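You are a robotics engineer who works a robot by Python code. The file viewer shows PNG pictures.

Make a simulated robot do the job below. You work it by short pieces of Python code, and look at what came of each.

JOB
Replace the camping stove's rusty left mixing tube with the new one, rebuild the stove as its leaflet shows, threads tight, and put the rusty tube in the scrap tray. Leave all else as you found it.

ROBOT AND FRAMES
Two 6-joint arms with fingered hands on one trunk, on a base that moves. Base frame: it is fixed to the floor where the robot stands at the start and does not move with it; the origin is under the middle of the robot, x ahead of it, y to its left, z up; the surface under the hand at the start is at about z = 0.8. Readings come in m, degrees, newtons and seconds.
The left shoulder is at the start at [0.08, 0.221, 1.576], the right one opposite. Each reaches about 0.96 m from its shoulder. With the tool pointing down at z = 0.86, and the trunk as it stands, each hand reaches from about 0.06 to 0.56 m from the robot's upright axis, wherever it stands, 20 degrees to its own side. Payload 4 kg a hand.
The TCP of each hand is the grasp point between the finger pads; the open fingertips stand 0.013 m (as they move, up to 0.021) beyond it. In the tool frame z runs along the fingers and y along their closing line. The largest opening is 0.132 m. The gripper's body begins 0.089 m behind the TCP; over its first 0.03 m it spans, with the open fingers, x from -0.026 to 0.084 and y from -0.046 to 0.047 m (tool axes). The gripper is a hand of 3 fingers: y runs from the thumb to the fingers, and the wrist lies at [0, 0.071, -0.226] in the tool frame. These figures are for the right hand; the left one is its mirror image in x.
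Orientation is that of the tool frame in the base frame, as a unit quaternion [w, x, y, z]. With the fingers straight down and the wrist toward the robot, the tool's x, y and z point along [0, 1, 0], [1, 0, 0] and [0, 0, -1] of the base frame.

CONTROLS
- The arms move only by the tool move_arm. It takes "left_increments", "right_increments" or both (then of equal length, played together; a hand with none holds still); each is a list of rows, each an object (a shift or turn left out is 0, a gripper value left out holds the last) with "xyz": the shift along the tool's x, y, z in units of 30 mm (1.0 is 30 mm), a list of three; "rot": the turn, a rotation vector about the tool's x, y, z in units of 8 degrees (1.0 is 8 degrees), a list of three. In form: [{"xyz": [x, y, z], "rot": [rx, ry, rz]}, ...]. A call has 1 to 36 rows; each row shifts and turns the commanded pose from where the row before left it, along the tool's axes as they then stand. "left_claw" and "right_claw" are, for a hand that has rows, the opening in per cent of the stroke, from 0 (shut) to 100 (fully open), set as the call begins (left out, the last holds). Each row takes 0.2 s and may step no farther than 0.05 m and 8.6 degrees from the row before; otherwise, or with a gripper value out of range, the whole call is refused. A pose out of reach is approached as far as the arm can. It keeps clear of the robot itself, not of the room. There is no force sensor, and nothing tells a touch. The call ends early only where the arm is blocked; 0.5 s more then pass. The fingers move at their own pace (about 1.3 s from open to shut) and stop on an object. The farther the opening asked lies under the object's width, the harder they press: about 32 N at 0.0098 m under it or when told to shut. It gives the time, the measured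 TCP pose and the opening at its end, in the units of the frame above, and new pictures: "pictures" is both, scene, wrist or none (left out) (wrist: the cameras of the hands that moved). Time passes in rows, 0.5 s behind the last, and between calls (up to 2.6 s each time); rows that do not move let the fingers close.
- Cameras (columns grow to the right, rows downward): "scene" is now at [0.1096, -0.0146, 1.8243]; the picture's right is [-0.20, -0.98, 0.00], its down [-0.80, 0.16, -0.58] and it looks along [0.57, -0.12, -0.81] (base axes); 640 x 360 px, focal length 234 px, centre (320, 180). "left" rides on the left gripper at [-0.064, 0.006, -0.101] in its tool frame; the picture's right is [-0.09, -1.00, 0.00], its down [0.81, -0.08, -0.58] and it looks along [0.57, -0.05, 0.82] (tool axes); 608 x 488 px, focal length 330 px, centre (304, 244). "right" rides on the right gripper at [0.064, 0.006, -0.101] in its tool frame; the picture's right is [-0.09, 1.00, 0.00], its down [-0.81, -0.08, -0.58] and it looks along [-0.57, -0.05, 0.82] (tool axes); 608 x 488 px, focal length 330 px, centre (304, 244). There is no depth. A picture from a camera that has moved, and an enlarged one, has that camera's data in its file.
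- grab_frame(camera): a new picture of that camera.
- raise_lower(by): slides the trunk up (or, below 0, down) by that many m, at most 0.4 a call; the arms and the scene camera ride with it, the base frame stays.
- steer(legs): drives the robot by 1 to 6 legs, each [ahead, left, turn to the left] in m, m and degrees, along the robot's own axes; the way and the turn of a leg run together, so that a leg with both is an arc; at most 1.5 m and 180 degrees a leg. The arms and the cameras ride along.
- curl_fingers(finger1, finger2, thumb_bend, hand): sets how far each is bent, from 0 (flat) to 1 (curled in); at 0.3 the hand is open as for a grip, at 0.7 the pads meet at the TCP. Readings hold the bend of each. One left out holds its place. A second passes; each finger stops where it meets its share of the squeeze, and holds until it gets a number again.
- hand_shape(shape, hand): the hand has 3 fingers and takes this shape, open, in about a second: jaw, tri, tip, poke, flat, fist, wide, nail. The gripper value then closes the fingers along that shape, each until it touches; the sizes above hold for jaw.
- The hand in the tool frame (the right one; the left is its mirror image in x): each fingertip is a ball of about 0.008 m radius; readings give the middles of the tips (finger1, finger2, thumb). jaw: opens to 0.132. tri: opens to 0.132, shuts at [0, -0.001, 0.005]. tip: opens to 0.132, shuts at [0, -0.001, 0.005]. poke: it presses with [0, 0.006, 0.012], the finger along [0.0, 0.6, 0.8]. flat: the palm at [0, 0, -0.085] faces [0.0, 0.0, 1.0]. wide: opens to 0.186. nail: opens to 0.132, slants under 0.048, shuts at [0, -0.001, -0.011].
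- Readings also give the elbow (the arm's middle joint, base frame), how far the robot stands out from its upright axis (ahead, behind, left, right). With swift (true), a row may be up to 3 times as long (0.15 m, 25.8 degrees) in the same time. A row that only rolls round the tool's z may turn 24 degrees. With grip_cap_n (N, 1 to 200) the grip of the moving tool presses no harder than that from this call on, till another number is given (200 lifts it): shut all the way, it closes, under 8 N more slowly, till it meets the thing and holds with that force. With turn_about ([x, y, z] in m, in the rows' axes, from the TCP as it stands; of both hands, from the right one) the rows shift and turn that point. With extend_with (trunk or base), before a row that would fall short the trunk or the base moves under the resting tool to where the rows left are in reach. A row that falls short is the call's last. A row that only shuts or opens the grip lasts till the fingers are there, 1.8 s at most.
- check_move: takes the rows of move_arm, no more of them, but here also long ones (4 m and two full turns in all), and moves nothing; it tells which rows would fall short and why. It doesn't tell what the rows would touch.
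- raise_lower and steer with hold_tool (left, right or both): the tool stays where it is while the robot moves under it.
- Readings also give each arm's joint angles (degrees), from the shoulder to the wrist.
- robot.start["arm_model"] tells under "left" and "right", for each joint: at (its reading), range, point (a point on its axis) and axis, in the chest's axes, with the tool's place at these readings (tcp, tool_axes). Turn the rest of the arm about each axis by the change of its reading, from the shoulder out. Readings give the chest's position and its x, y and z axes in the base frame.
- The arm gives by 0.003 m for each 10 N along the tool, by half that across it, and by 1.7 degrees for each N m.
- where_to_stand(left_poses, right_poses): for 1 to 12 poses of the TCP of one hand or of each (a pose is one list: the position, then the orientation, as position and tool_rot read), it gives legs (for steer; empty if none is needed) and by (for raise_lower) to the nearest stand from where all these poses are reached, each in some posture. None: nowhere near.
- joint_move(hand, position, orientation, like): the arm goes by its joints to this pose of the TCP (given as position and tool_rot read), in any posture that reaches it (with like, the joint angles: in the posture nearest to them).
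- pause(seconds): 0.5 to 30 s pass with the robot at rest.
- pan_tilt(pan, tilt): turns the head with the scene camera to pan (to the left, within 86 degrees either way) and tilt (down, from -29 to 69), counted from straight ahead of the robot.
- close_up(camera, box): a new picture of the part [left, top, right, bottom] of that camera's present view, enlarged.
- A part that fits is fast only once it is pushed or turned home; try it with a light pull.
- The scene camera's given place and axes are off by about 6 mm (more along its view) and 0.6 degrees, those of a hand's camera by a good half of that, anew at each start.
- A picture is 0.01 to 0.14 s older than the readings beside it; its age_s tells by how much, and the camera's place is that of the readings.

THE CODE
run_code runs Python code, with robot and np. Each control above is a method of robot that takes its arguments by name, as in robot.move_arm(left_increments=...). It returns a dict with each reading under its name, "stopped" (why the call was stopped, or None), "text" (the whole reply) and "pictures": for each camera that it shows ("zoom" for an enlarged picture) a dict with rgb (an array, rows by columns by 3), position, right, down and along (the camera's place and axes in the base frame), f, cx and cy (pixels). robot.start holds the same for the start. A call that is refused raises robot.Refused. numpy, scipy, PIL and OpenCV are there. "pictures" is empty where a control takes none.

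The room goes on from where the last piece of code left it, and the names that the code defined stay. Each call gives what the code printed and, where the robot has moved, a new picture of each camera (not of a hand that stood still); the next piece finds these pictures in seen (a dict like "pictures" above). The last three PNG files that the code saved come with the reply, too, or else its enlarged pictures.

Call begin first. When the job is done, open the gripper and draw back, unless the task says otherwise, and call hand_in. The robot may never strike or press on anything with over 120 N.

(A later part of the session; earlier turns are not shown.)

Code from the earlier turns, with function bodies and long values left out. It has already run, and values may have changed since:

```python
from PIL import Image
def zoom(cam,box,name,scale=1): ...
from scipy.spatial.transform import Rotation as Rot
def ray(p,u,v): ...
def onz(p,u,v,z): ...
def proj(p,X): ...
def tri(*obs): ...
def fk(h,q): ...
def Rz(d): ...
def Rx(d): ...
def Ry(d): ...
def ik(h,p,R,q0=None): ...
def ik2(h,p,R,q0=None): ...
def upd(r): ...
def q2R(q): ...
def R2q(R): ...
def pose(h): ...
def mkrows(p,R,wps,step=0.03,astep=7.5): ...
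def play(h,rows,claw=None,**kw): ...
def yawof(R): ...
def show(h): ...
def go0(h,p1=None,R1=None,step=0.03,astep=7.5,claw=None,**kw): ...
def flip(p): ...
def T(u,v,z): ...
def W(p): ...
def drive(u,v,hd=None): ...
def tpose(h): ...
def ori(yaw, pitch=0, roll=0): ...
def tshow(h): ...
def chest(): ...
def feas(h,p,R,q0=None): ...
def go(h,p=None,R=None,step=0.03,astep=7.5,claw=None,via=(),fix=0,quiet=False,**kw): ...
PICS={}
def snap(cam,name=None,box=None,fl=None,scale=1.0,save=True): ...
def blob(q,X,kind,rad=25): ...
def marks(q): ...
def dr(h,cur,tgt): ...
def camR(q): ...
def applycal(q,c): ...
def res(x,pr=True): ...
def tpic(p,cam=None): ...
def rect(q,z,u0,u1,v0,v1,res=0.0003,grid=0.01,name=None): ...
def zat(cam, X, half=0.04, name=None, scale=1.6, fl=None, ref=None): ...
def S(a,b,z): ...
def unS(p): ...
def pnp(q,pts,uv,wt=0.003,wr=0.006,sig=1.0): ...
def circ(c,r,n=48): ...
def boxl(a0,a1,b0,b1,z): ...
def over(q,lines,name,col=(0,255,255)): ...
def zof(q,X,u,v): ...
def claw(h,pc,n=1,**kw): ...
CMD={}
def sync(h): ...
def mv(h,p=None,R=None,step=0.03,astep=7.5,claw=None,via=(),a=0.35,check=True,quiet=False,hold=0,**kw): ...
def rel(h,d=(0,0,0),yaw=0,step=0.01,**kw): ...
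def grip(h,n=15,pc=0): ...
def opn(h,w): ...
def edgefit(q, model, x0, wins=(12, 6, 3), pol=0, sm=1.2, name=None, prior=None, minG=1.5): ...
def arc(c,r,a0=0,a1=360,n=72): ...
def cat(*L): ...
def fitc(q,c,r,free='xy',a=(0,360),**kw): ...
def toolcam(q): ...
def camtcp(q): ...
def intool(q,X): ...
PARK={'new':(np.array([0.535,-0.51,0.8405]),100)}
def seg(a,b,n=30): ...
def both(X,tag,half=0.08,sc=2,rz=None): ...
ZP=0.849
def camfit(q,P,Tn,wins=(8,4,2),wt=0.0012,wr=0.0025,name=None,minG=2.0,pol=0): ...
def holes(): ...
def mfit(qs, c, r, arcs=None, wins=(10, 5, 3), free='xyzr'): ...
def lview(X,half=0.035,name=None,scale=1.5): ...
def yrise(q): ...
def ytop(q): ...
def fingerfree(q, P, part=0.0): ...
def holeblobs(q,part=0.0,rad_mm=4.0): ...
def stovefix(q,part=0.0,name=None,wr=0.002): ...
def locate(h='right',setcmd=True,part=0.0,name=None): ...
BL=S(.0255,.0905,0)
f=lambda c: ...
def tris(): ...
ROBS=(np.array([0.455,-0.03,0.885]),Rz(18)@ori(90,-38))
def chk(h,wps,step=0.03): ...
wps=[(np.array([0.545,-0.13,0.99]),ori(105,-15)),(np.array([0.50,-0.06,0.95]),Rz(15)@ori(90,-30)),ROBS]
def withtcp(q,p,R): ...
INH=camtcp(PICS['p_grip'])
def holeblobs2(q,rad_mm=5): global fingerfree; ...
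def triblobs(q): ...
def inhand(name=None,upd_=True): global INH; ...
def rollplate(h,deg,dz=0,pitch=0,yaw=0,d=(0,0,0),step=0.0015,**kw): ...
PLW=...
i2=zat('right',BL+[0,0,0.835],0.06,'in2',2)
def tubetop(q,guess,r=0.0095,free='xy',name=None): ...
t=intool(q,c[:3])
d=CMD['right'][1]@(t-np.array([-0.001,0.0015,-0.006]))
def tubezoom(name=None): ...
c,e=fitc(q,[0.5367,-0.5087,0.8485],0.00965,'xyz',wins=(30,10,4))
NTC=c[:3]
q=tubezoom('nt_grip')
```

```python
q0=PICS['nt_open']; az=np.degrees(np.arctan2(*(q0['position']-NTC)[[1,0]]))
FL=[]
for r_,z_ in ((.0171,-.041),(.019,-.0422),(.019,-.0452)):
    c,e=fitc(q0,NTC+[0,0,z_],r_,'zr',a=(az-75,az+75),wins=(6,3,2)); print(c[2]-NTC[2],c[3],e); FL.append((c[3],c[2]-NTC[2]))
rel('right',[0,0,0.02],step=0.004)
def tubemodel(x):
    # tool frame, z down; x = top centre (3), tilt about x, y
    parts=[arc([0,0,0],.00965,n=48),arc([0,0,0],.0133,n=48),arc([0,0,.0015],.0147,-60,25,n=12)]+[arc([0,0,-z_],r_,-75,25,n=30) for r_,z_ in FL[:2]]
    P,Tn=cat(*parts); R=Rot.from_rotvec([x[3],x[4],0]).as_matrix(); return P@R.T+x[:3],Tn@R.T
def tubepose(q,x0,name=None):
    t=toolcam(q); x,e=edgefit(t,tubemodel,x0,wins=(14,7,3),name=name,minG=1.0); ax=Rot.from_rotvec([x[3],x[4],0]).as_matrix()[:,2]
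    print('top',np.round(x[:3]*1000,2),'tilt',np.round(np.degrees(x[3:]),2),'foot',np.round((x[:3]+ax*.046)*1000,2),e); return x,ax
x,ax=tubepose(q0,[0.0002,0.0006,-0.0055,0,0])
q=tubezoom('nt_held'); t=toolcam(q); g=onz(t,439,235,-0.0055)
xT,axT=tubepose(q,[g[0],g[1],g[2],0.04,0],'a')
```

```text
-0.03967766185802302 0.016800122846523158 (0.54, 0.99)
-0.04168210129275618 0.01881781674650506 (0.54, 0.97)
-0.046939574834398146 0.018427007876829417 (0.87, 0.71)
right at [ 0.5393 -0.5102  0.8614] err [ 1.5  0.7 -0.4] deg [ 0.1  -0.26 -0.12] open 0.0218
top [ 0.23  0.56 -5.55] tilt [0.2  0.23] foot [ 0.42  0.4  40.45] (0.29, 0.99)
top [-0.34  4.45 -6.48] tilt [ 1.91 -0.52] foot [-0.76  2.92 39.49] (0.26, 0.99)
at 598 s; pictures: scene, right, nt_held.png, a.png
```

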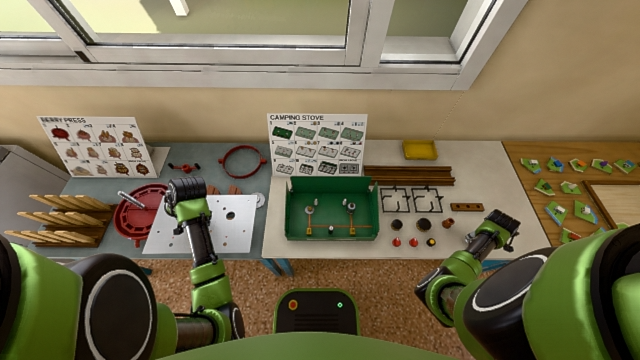

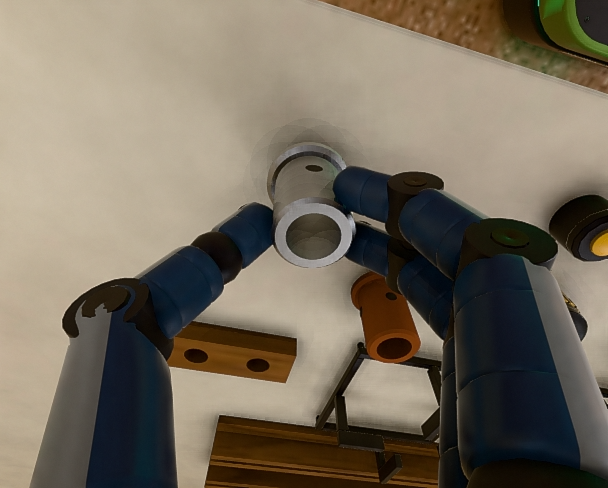

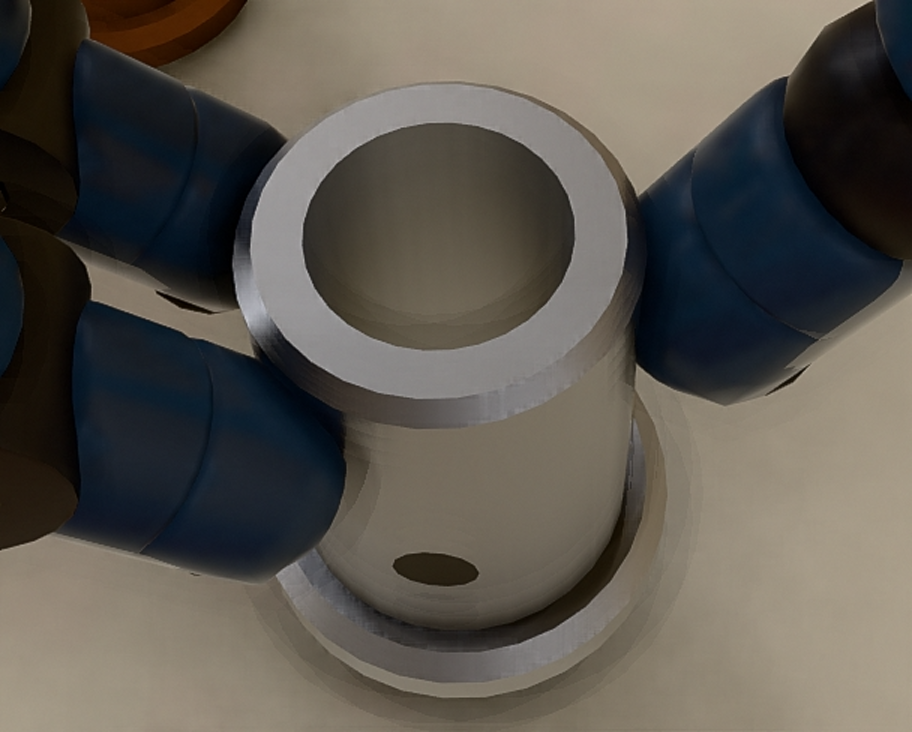

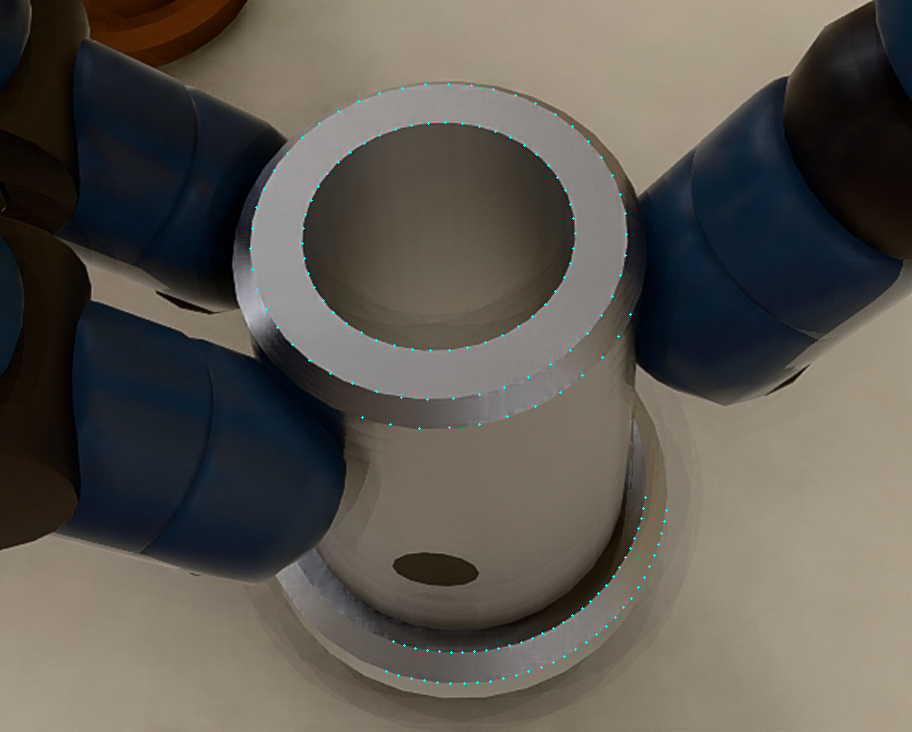

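```python
def frontarc(q,c,half=80): 
    az=np.degrees(np.arctan2(*(q['position']-np.array(c))[[1,0]])); return (az-half,az+half)
for k in ('j1','tu_30'):
    q=PICS[k]; 
    for z in (0.8165,0.8185):
        g=onz(q,620,500,z) if k=='j1' else onz(q,613,662,z)
        c,e=fitc(q,g,0.020,'xyr',a=frontarc(q,g,95),wins=(20,8,3) if k=='j1' else (6,3,2)); print(k,unS(c[:3]),c[3],e)
RTt=Rot.from_rotvec([xT[3],xT[4],0]).as_matrix(); FOOT=xT[:3]+axT*.046
def tubetcp(foot,yaw): R=ori(yaw)@RTt.T; return np.array(foot)-R@FOOT,R
rel('right',[0,0,0.04],step=0.015)
mv('right',*tubetcp(BL+[0,0,0.875],95),via=[([0.55,-0.48,0.97],ori(105)),([0.60,-0.25,0.995],ori(100)),([0.60,-0.06,0.995],ori(105)),([0.63,0.05,0.955],ori(105))],step=0.022)
q=tubezoom(); xT,axT=tubepose(q,xT)
ped=zat('right',BL+[0,0,0.82],0.04,'a',1.5)
g=BL+[0,0,.8165]; c,e=fitc(ped,g,0.020,'xyr',a=frontarc(ped,g,95),wins=(30,10,3),name='a'); print(unS(c[:3]),c[3],e)
```

```text
j1 [0.0265 0.0901 0.8165] 0.01984900462334446 (0.44, 0.9)
j1 [0.0258 0.0896 0.8185] 0.019659005584783357 (0.45, 0.88)
tu_30 [0.0279 0.09   0.8165] 0.01998291408433544 (0.19, 1.0)
tu_30 [0.0271 0.0901 0.8185] 0.01974930500247988 (0.19, 1.0)
right at [ 0.5386 -0.5107  0.9035] err [0.7 0.1 1.7] deg [ 0.21 -0.25 -0.12] open 0.0223
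right at [0.6695 0.1519 0.9145] err [-0.3  1.2  0.1] deg [-0.11 -0.08  0.2 ] open 0.0216
top [-0.27  4.03 -6.38] tilt [ 0.89 -1.52] foot [-1.49  3.32 39.59] (0.34, 0.99)
[0.0267 0.0917 0.8165] 0.01993299694820303 (0.31, 1.0)
at 607 s; pictures: scene, right, a.png
```

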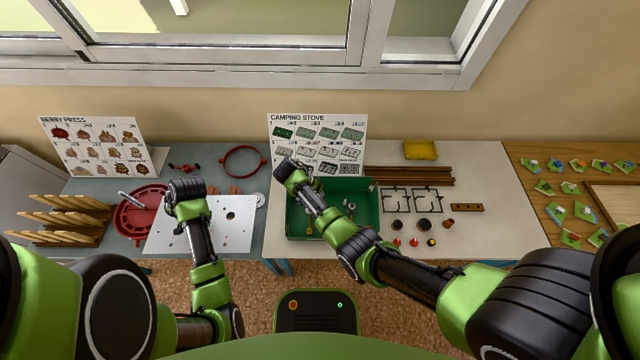

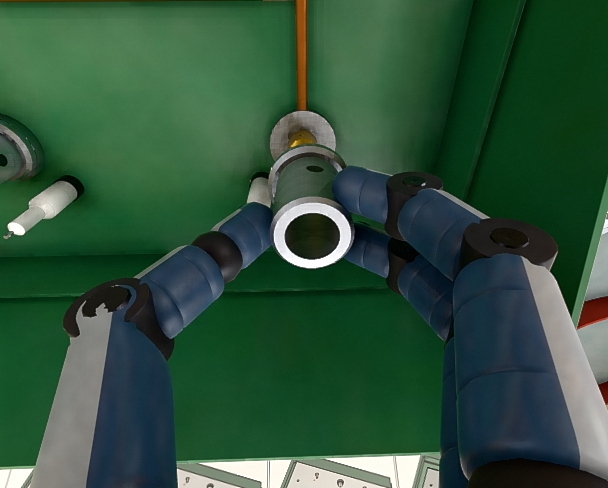

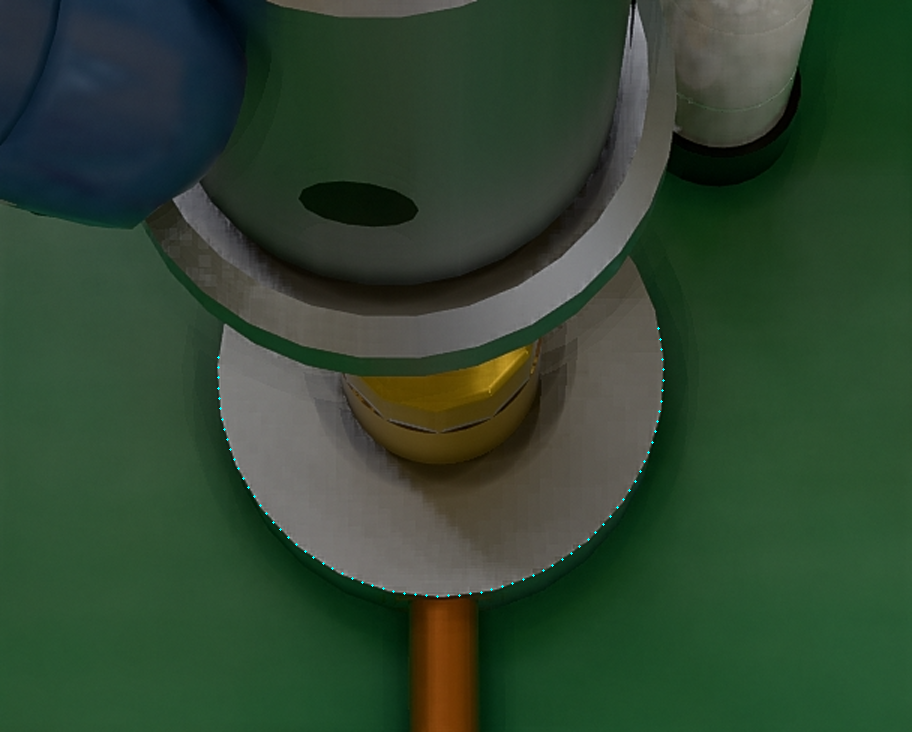

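```python
def tubeservo(name=None,move=True,zfoot=None):
    global xT,axT,RTt,FOOT
    q=tubezoom(); xT,axT=tubepose(q,xT); RTt=Rot.from_rotvec([xT[3],xT[4],0]).as_matrix(); FOOT=xT[:3]+axT*.046
    ped=snap('right',box=[225,95,395,245],scale=1.5); g=S(.0265,.0905,.8165)
    c,e=fitc(ped,g,0.020,'xyz',a=frontarc(ped,g,72),wins=(25,10,3),name=name,prior=[1,1,0.0007]); 
    p,R=camtcp(ped); foot=p+R@FOOT; d=c[:3]-foot; print('pedestal',unS(c[:3]),e,'ped-foot mm',np.round(d*1000,2),'tube tilt',np.round(np.degrees(R@axT)[:2],2))
    return d
RTt=Rot.from_rotvec([xT[3],xT[4],0]).as_matrix(); FOOT=xT[:3]+axT*.046
mv('right',*tubetcp(S(.0265,.0905,0.845),95),step=0.006)
d=tubeservo()
rel('right',[d[0],d[1],-0.005],step=0.002)
d=tubeservo('a')
```

```text
right at [0.6705 0.153  0.8829] err [-0.3  2.  -1.7] deg [ 0.23 -0.26  0.2 ] open 0.0216
top [-0.27  4.03 -6.38] tilt [ 0.87 -1.55] foot [-1.51  3.33 39.6 ] (0.34, 0.99)
pedestal [0.0282 0.0905 0.8166] (0.26, 1.0) ped-foot mm [  0.15  -1.77 -27.94] tube tilt [0.11 0.18]
right at [0.6722 0.1497 0.8778] err [ 1.4 -0.2 -1.2] deg [ 0.15 -0.17  0.13] open 0.0216
top [-0.27  4.03 -6.38] tilt [ 0.88 -1.54] foot [-1.51  3.33 39.6 ] (0.34, 0.99)
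pedestal [0.0272 0.0903 0.8171] (0.32, 1.0) ped-foot mm [  0.08   0.98 -22.31] tube tilt [0.07 0.15]
at 610 s; pictures: scene, right, a.png
```

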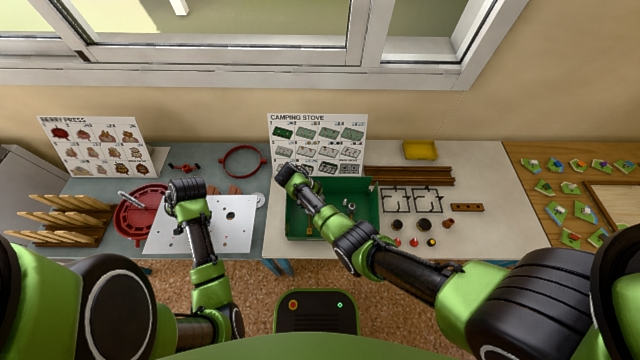

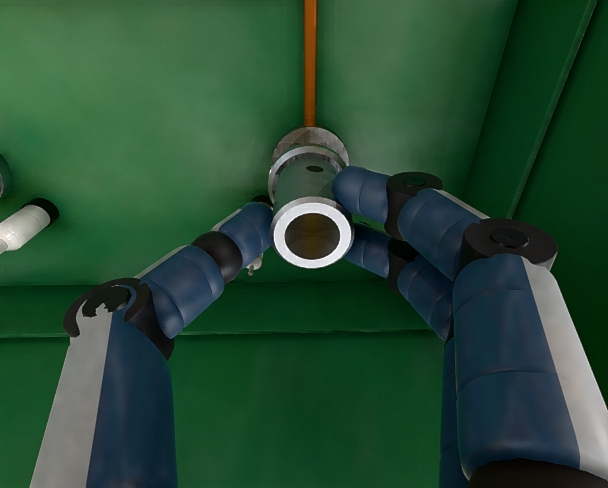

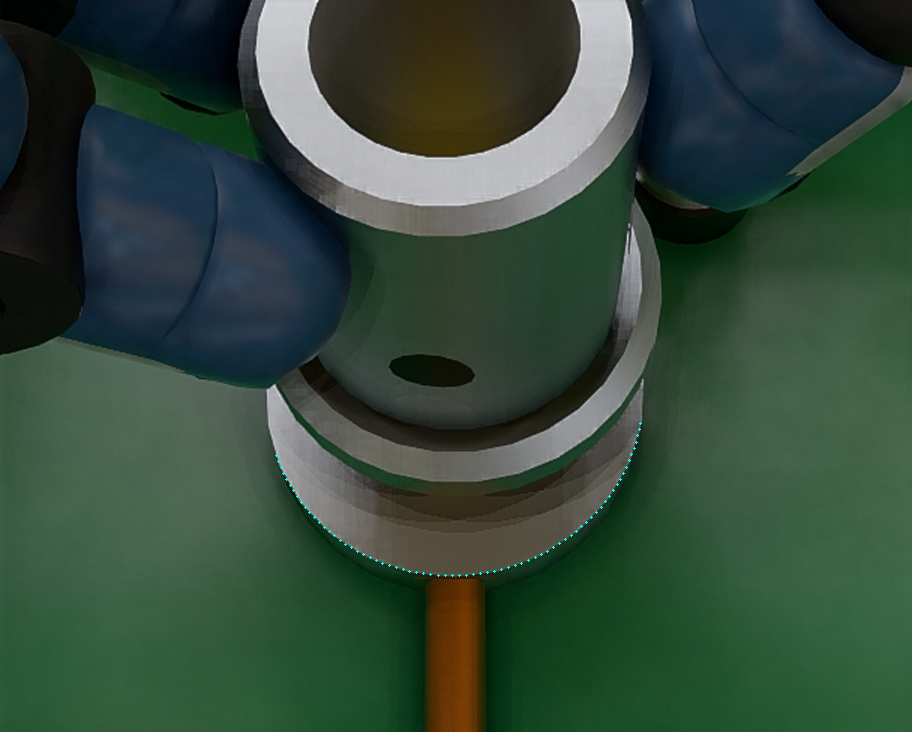

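```python
for k in range(4):
    rel('right',[0.6*d[0],0.6*d[1],-0.004],step=0.001,quiet=True)
    z0=xT[2]; d=tubeservo('a')
    if abs(xT[2]-z0)>0.0008: print('tube moved in the hand'); break
```

```text
top [-0.27  4.03 -6.38] tilt [ 0.87 -1.54] foot [-1.51  3.33 39.6 ] (0.35, 0.99)
pedestal [0.0267 0.0909 0.816 ] (0.37, 1.0) ped-foot mm [  0.58  -0.03 -18.34] tube tilt [0.14 0.26]
top [-0.27  4.03 -6.38] tilt [ 0.88 -1.55] foot [-1.52  3.33 39.6 ] (0.33, 0.98)
pedestal [0.0272 0.0902 0.8162] (0.33, 1.0) ped-foot mm [  0.05  -0.03 -15.06] tube tilt [0.14 0.17]
top [-0.27  4.03 -6.38] tilt [ 0.87 -1.55] foot [-1.51  3.34 39.6 ] (0.31, 0.99)
pedestal [0.0266 0.0907 0.8165] (0.38, 1.0) ped-foot mm [  0.52   0.46 -10.83] tube tilt [0.07 0.22]
top [-0.32  4.03 -6.4 ] tilt [ 0.77 -1.14] foot [-1.24  3.41 39.59] (0.34, 0.99)
pedestal [0.0269 0.0899 0.8159] (0.34, 1.0) ped-foot mm [-0.15  0.23 -7.17] tube tilt [-0.29  0.21]
at 615 s; pictures: scene, right, a.png
```

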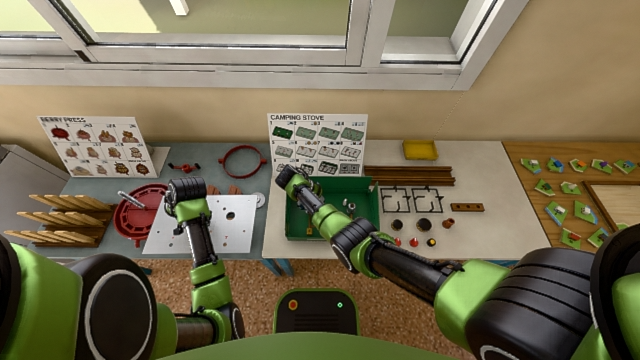

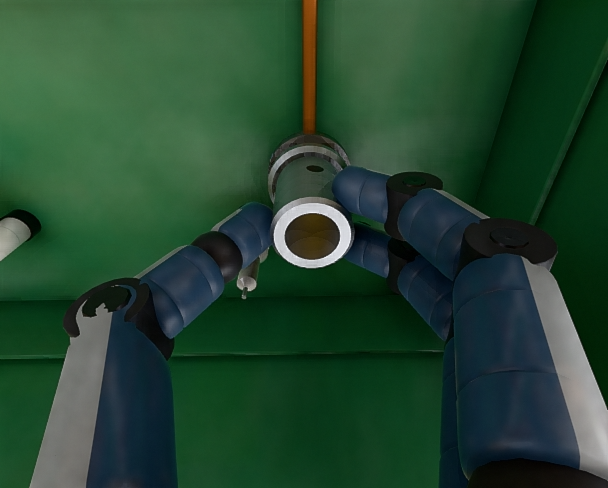

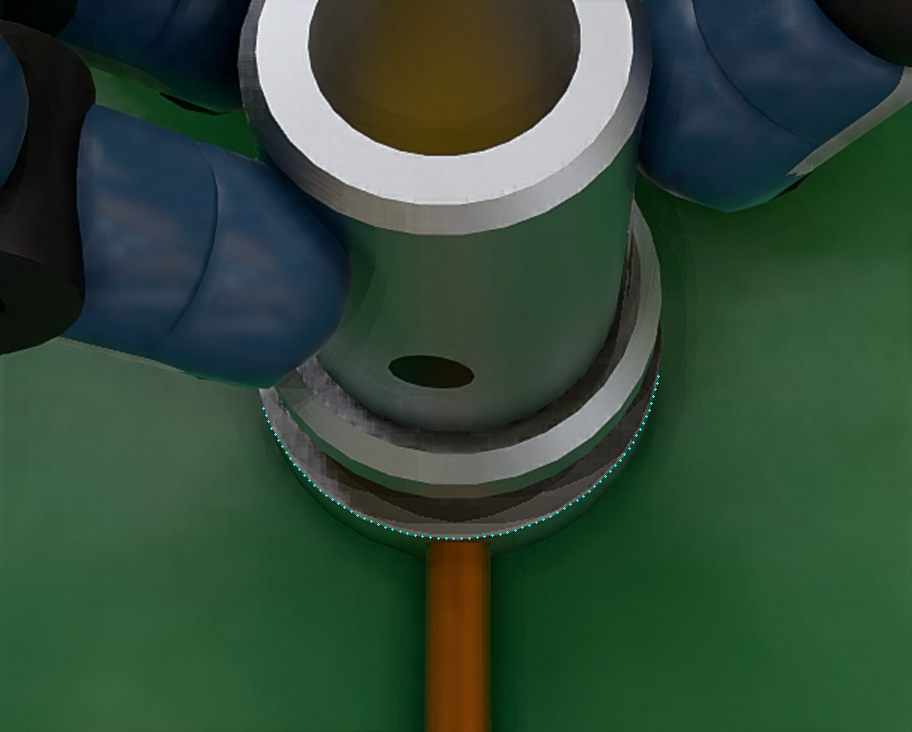

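```python
p,R=CMD['right']; c=p+R@FOOT; Q=Rz(4)
mv('right',c+Q@(p-c)+[0,0,-0.003],Q@R,step=0.001,astep=1.5,a=0,check=False)
d=tubeservo()
rel('right',[0,0,-0.0052],step=0.001)
q=tubezoom('a'); tubepose(q,xT)
opn('right',0.045)
q=tubezoom('b'); x,ax=tubepose(q,xT); p,R=camtcp(q); print('top',unS(p+R@x[:3]),'tilt',np.degrees(R@ax)[:2])
rel('right',[0,0,0.045],step=0.008)
mv('right',[0.60,0.15,0.90],ori(100))
n2=zat('right',BL+[0,0,0.835],0.06,'c',2)
c,e=fitc(n2,BL+[0,0,.8625],0.00965,'xyz',wins=(25,10,3)); print('new',unS(c[:3]),e)
c,e=fitc(i2,BL+[0,0,.8625],0.00965,'xyz',wins=(25,10,3)); print('old',unS(c[:3]),e)
```

```text
right at [0.6709 0.1503 0.8603] err [-0.9 -0.5  0.3] deg [-0.02  0.16 -0.16] open 0.0216
top [-0.28  4.04 -6.38] tilt [ 0.88 -1.53] foot [-1.5   3.33 39.59] (0.32, 0.99)
pedestal [0.0306 0.0915 0.8047] (1.07, 0.58) ped-foot mm [  3.91   1.81 -15.52] tube tilt [-0.12 -0.05]
right at [0.6711 0.1523 0.8549] err [-0.8  1.5  0.1] deg [-0.14  0.16 -0.15] open 0.0216
top [-0.13  3.93 -7.14] tilt [ 0.98 -1.69] foot [-1.49  3.15 38.84] (0.34, 0.99)
right open 0.0429
top [-0.15  3.9  -8.85] tilt [ 0.99 -1.7 ] foot [-1.52  3.11 37.12] (0.31, 0.98)
top [0.0267 0.0904 0.863 ] tilt [ 0.0452 -0.1477]
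right at [0.6712 0.1514 0.8992] err [-0.6  0.7 -0.6] deg [-0.02  0.04 -0.16] open 0.0432
right at [0.6014 0.15   0.8991] err [ 1.4 -0.  -0.9] deg [ 0.    0.34 -0.16] open 0.0432
new [0.0267 0.0904 0.8634] (0.17, 1.0)
old [0.0263 0.091  0.8627] (0.13, 1.0)
at 622 s; pictures: scene, right, a.png, b.png, c.png
```

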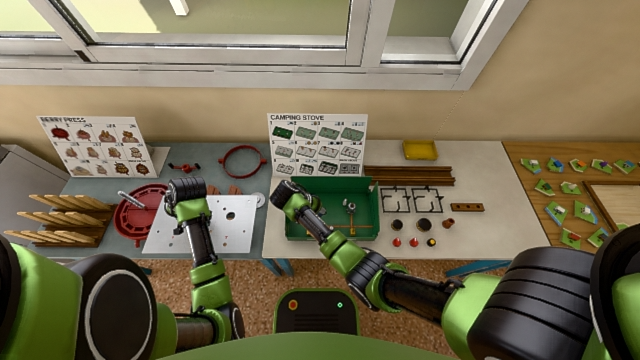

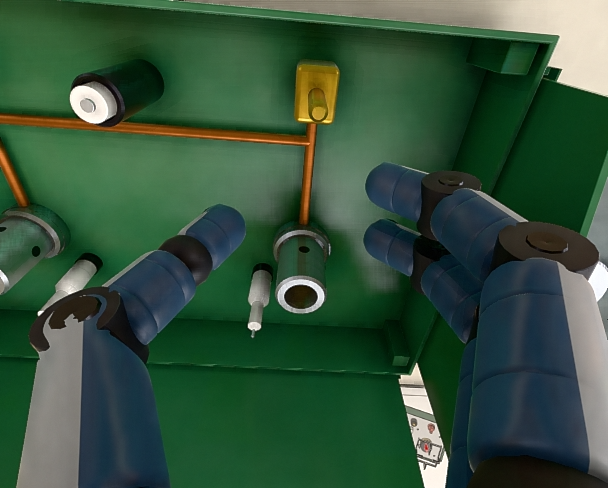

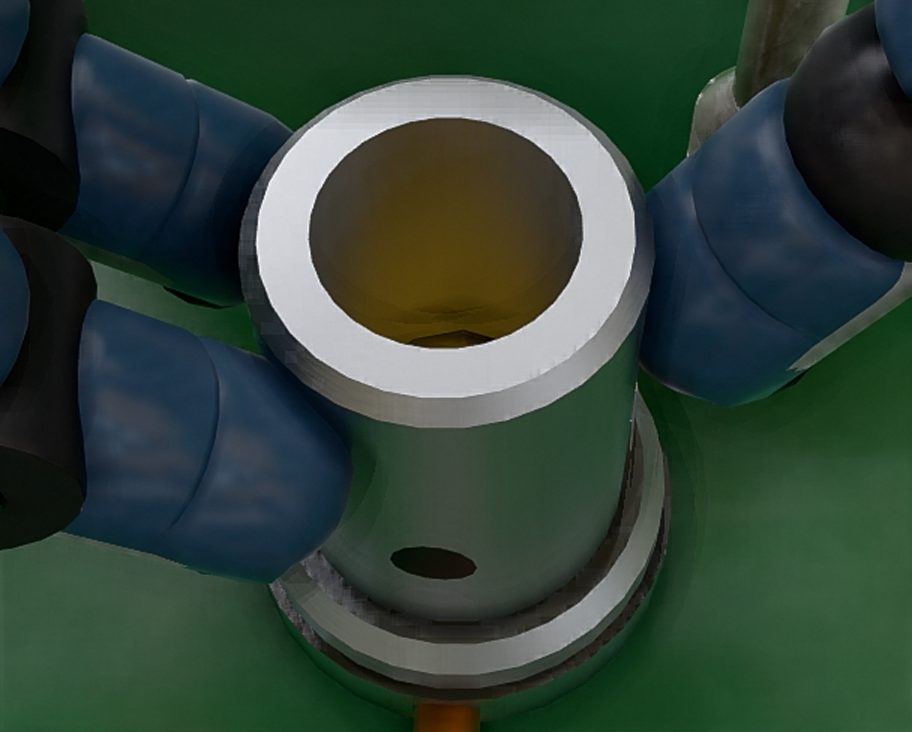

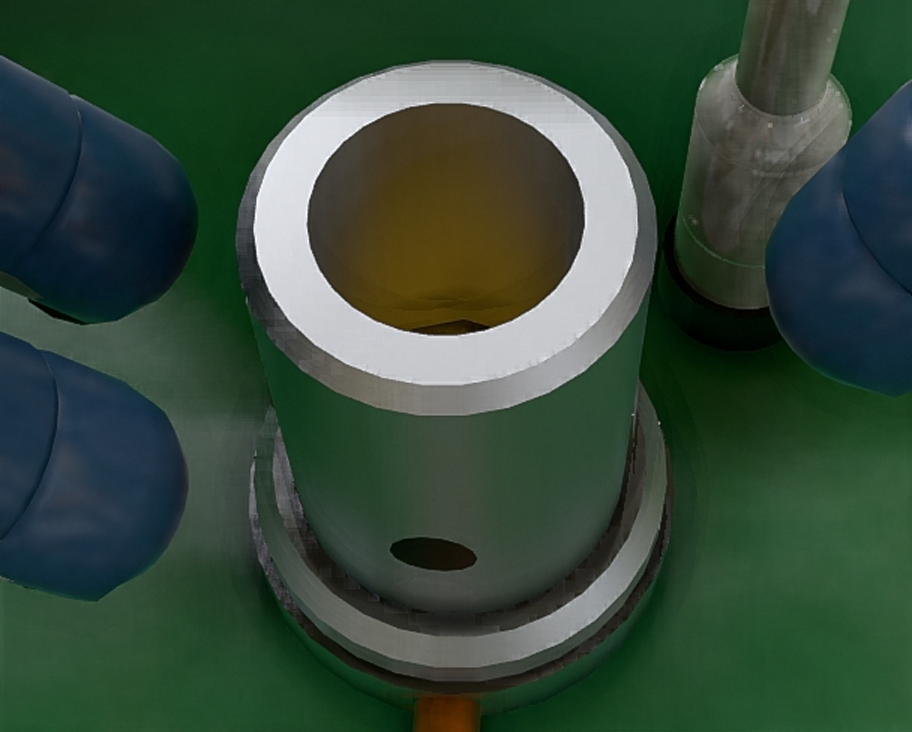

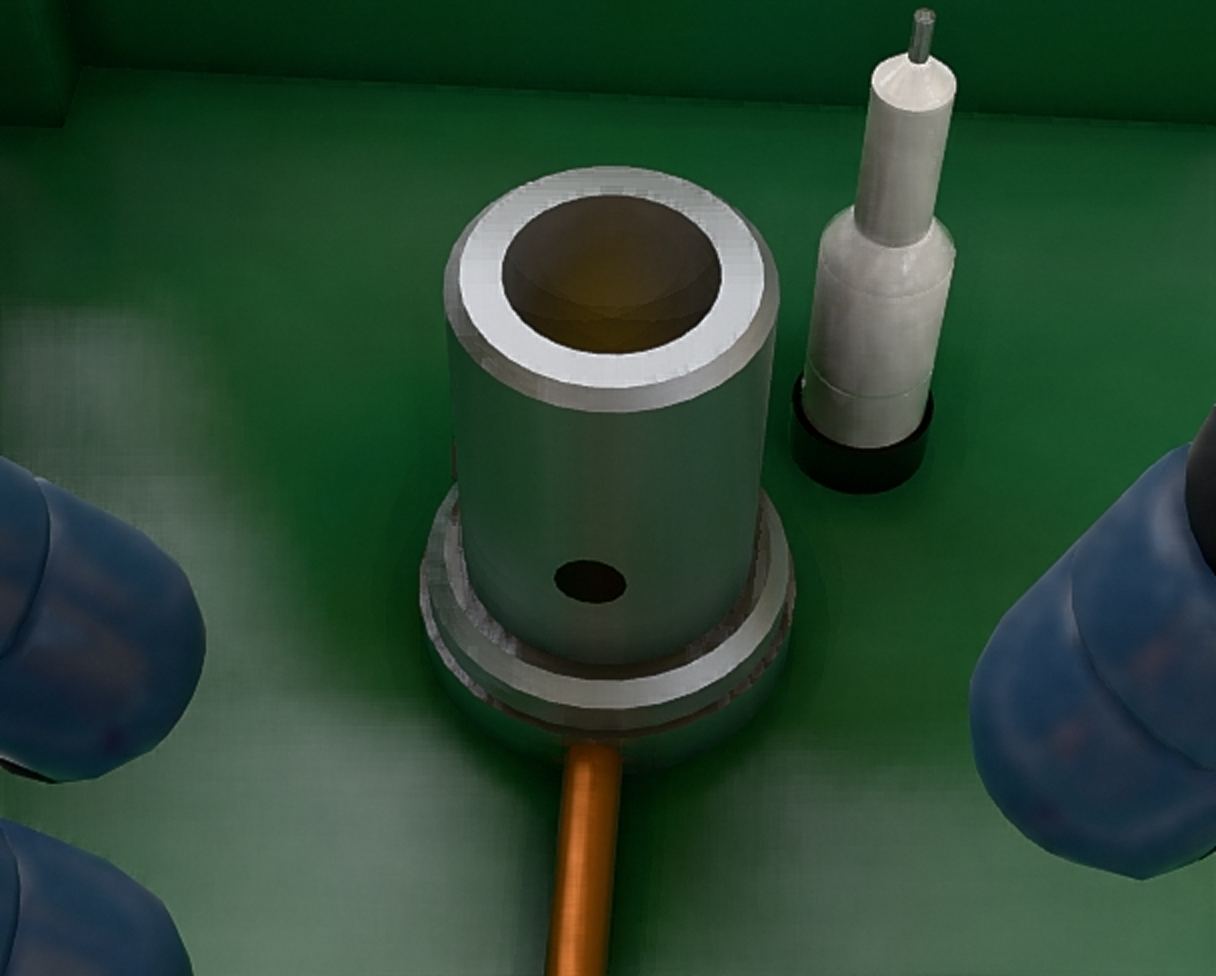

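```python
mv('right',[0.60,0.06,0.96],ori(112),claw=100); snap('right','a',scale=2)
mv('right',[0.57,-0.25,0.99],ori(108,-8),via=[([0.60,0.0,0.975],ori(110)),([0.60,-0.15,0.985],ori(108))])
r=upd(robot.raise_lower(by=0.05)); sync('right'); sync('left'); print(chest()[0]); tshow('left')
r=chk('left',PLW[3::-1],0.03)
mv('left',*PLW[2],via=[PLW[3]],step=0.014,astep=1.5)
inhand()
mv('left',*PLW[0],via=[PLW[1]],step=0.006,astep=1.5)
Rp,c=inhand('b')
snap('right','c',scale=1.5)
```

```text
right at [0.5989 0.0602 0.9626] err [-1.1  0.2  2.6] deg [ 0.    0.   -0.04] open 0.1317
right at [ 0.5684 -0.2489  0.9897] err [-1.6  1.1 -0.3] deg [-0.05  0.07  0.23] open 0.1317
[0.1704 0.1221 1.5861]
left [0.5492 0.5204 1.0493] yaw -89.75 z [-0.0053 -0.0377 -0.9993] open 0.0116 q [20.6, -8.0, 0.0, 115.9, -35.1, -92.3, -117.1]
20 every row is in reach
left fingertips at the last pose, as now bent (base frame): [[0.605, 0.161, 0.967], [0.628, 0.167, 0.967], [0.612, 0.188, 0.967]]
left at [0.5861 0.0986 0.9921] err [ 1.1 -1.4  0.1] deg [ 0.12 -0.25  0.14] open 0.0116
n 8 rms 0.81 tcp in plate [  0.4  -0.4 866.2] plate rot [ 0.55  0.71 -9.54] centre [-59.8  36.2 974.9]
left at [0.6366 0.0637 0.9711] err [ 2.6 -1.3  1.1] deg [ 0.26 -0.19  0.25] open 0.0116
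n 8 rms 0.89 tcp in plate [  0.3  -0.5 866.2] plate rot [0.54 0.78 0.65] centre [-10.5   1.  953.2]
at 638 s; pictures: scene, right, left, a.png, b.png, c.png
```

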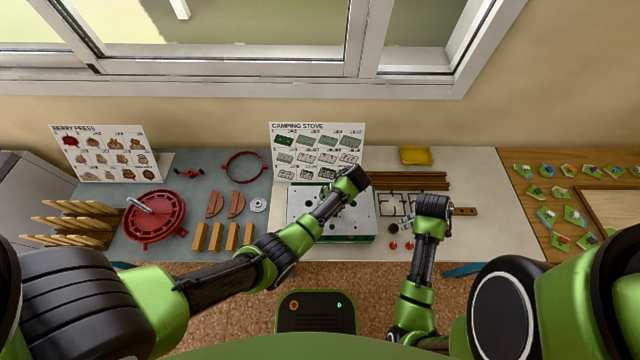

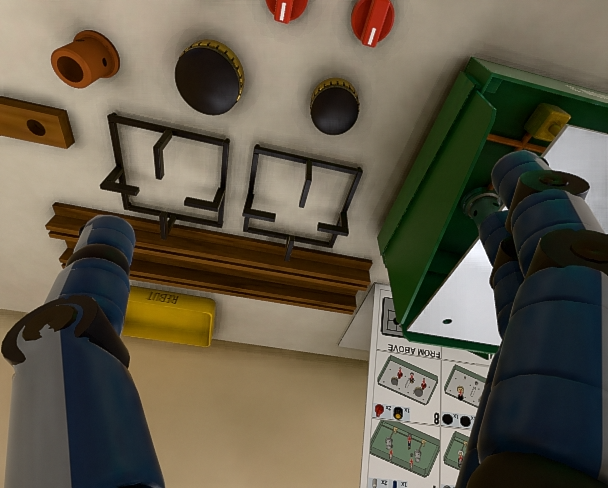

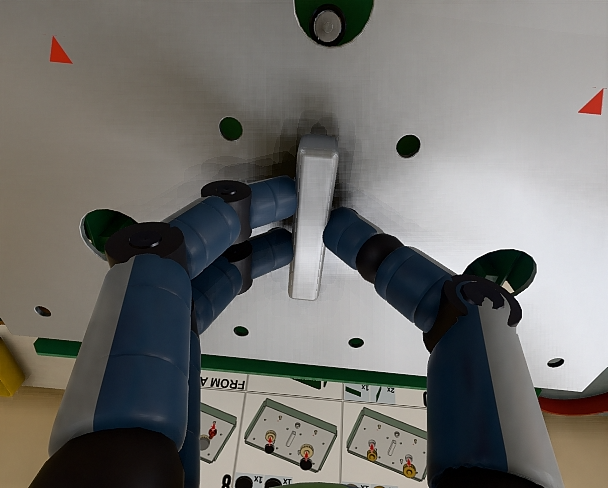

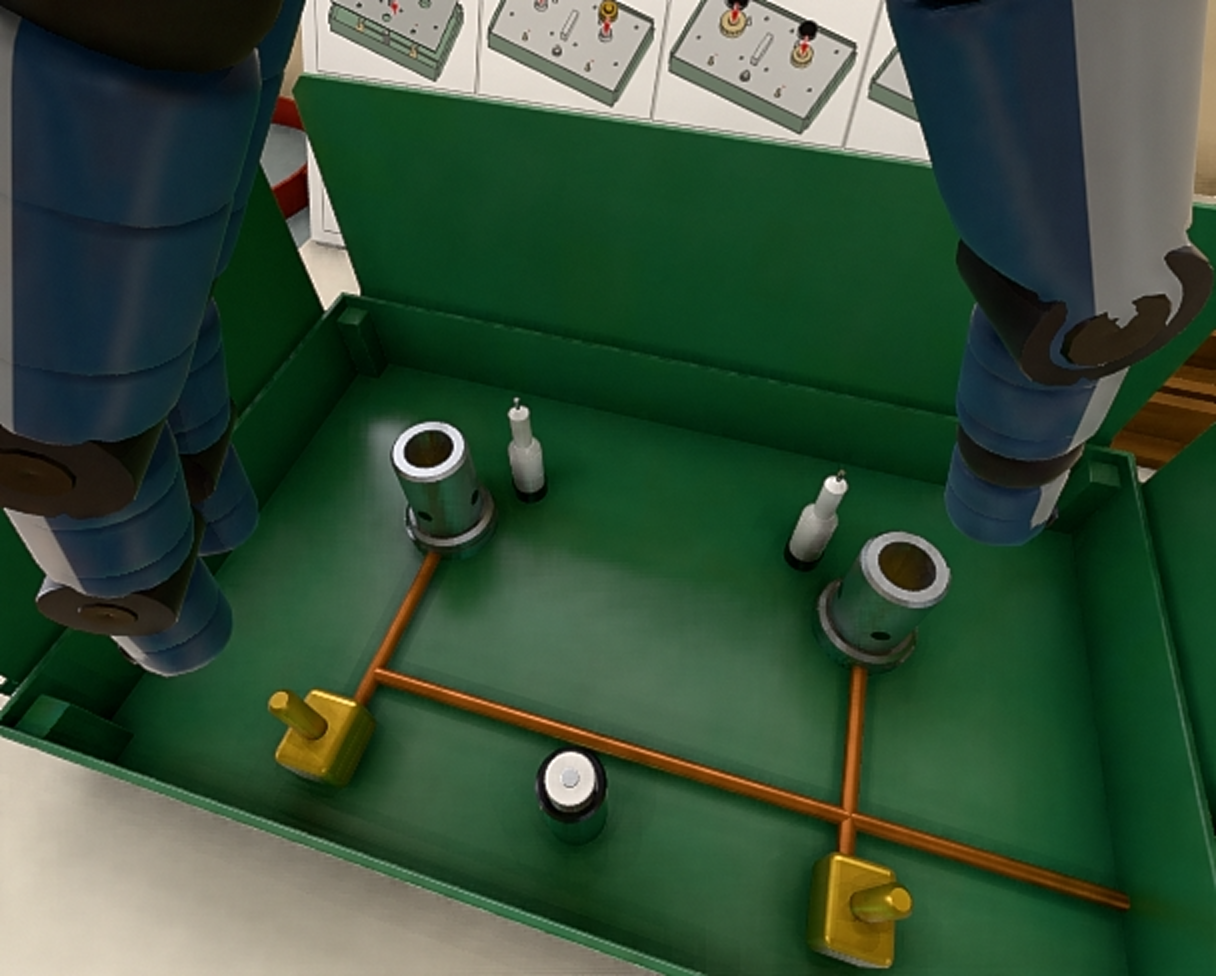

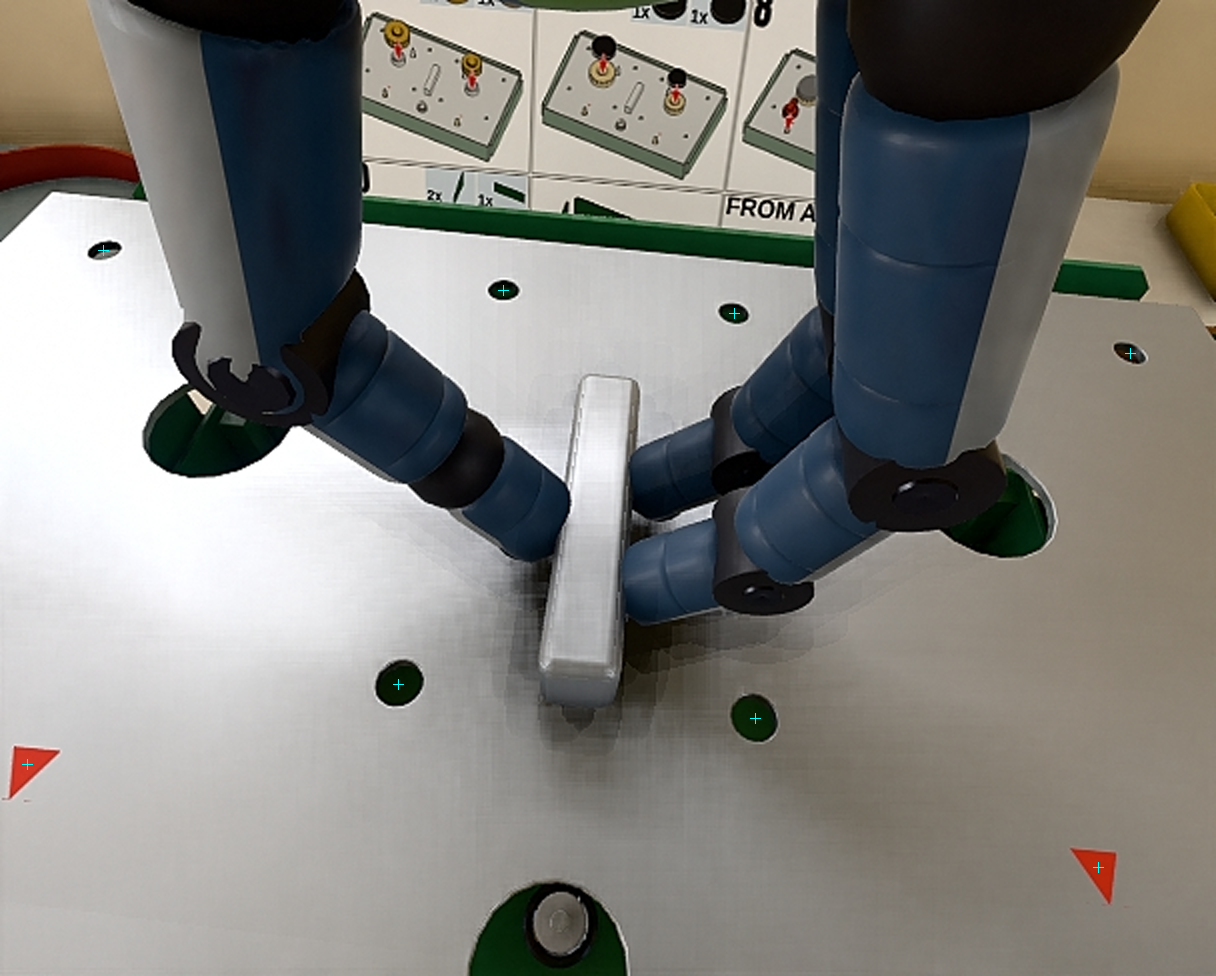

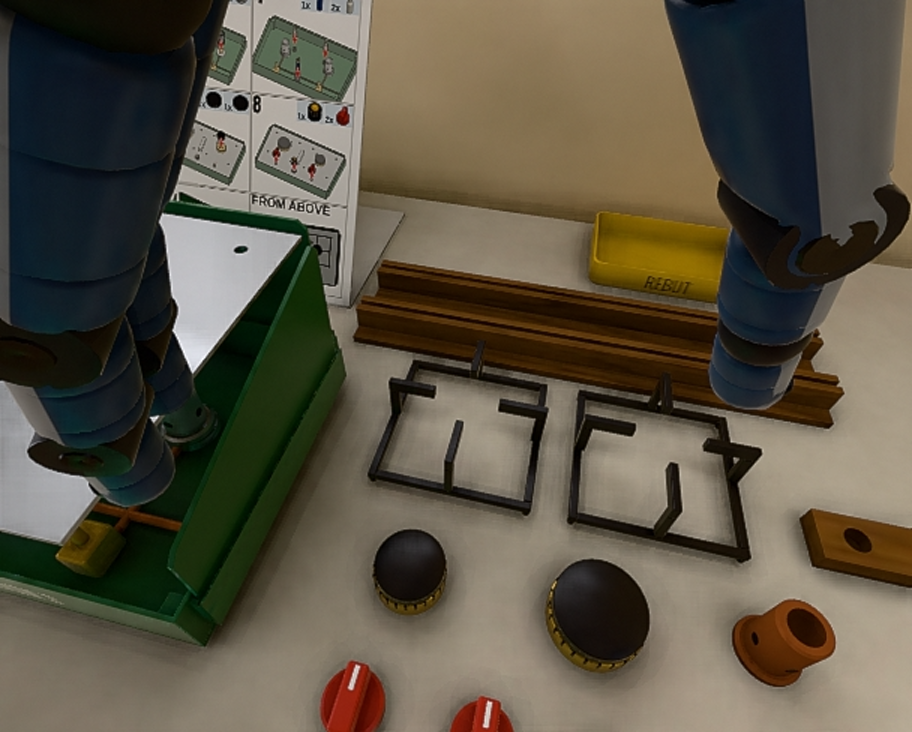

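```python
def plateto(cs,rot=(-0.13,0.16,-0.1),step=0.003,**kw):
    Rp=Rot.from_rotvec(np.radians(rot)).as_matrix(); p,R=INH; c=S(*cs)
    return mv('left',c-Rp@(S(0,0,ZP)-p),Rp@R,step=step,astep=0.5,check=False,**kw)
plateto((-0.010,0.0005,0.953))
r=upd(robot.raise_lower(by=-0.04)); sync('right'); CMD['left']=(CMD['left'][0]-[0,0,0.04],CMD['left'][1]); tshow('left')
inhand()
plateto((0.0003,0.0005,0.8839))
r=chk('right',wps)
mv('right',*ROBS,via=wps[:-1],step=0.025)
inhand('a')
q=snap('right','p35b_r',scale=2)
ql=snap('left',scale=2)
Image.fromarray(np.vstack([PICS['p35_r']['rgb'][330:560,200:1000],q['rgb'][330:560,200:1000]]).repeat(2,0).repeat(2,1)[:,::1]).resize((1400,805)).save('b.png')
Image.fromarray(np.vstack([PICS['p35_l']['rgb'][150:600],ql['rgb'][150:600]])).save('c.png')
```

```text
left at [0.6368 0.0652 0.9703] err [1.6 0.9 0.1] deg [-0.02 -0.14 -0.01] open 0.0116
left [0.636  0.0657 0.9302] yaw -90.35 z [ 0.0139 -0.0455 -0.9989] open 0.0116 q [-41.6, 20.8, 0.0, 67.2, -30.0, -111.1, -53.9]
n 8 rms 0.83 tcp in plate [  0.3  -0.5 866.2] plate rot [-0.1   0.11 -0.08] centre [ -9.5   0.8 913. ]
left at [0.6465 0.0653 0.9001] err [ 0.9  0.9 -1. ] deg [ 0.01 -0.14  0.02] open 0.0116
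12 every row is in reach
right fingertips at the last pose, as now bent (base frame): [[0.413, 0.116, 0.873], [0.429, 0.125, 0.888], [0.49, -0.011, 0.882]]
right at [ 0.4543 -0.0289  0.8868] err [-0.7  1.1  1.8] deg [-0.35  0.09 -0.17] open 0.1317
n 8 rms 1.08 tcp in plate [  0.3  -0.5 866.2] plate rot [-0.14  0.2  -0.13] centre [  0.6   0.8 883.5]
at 647 s; pictures: scene, right, left, p35b_r.png, b.png, c.png
```

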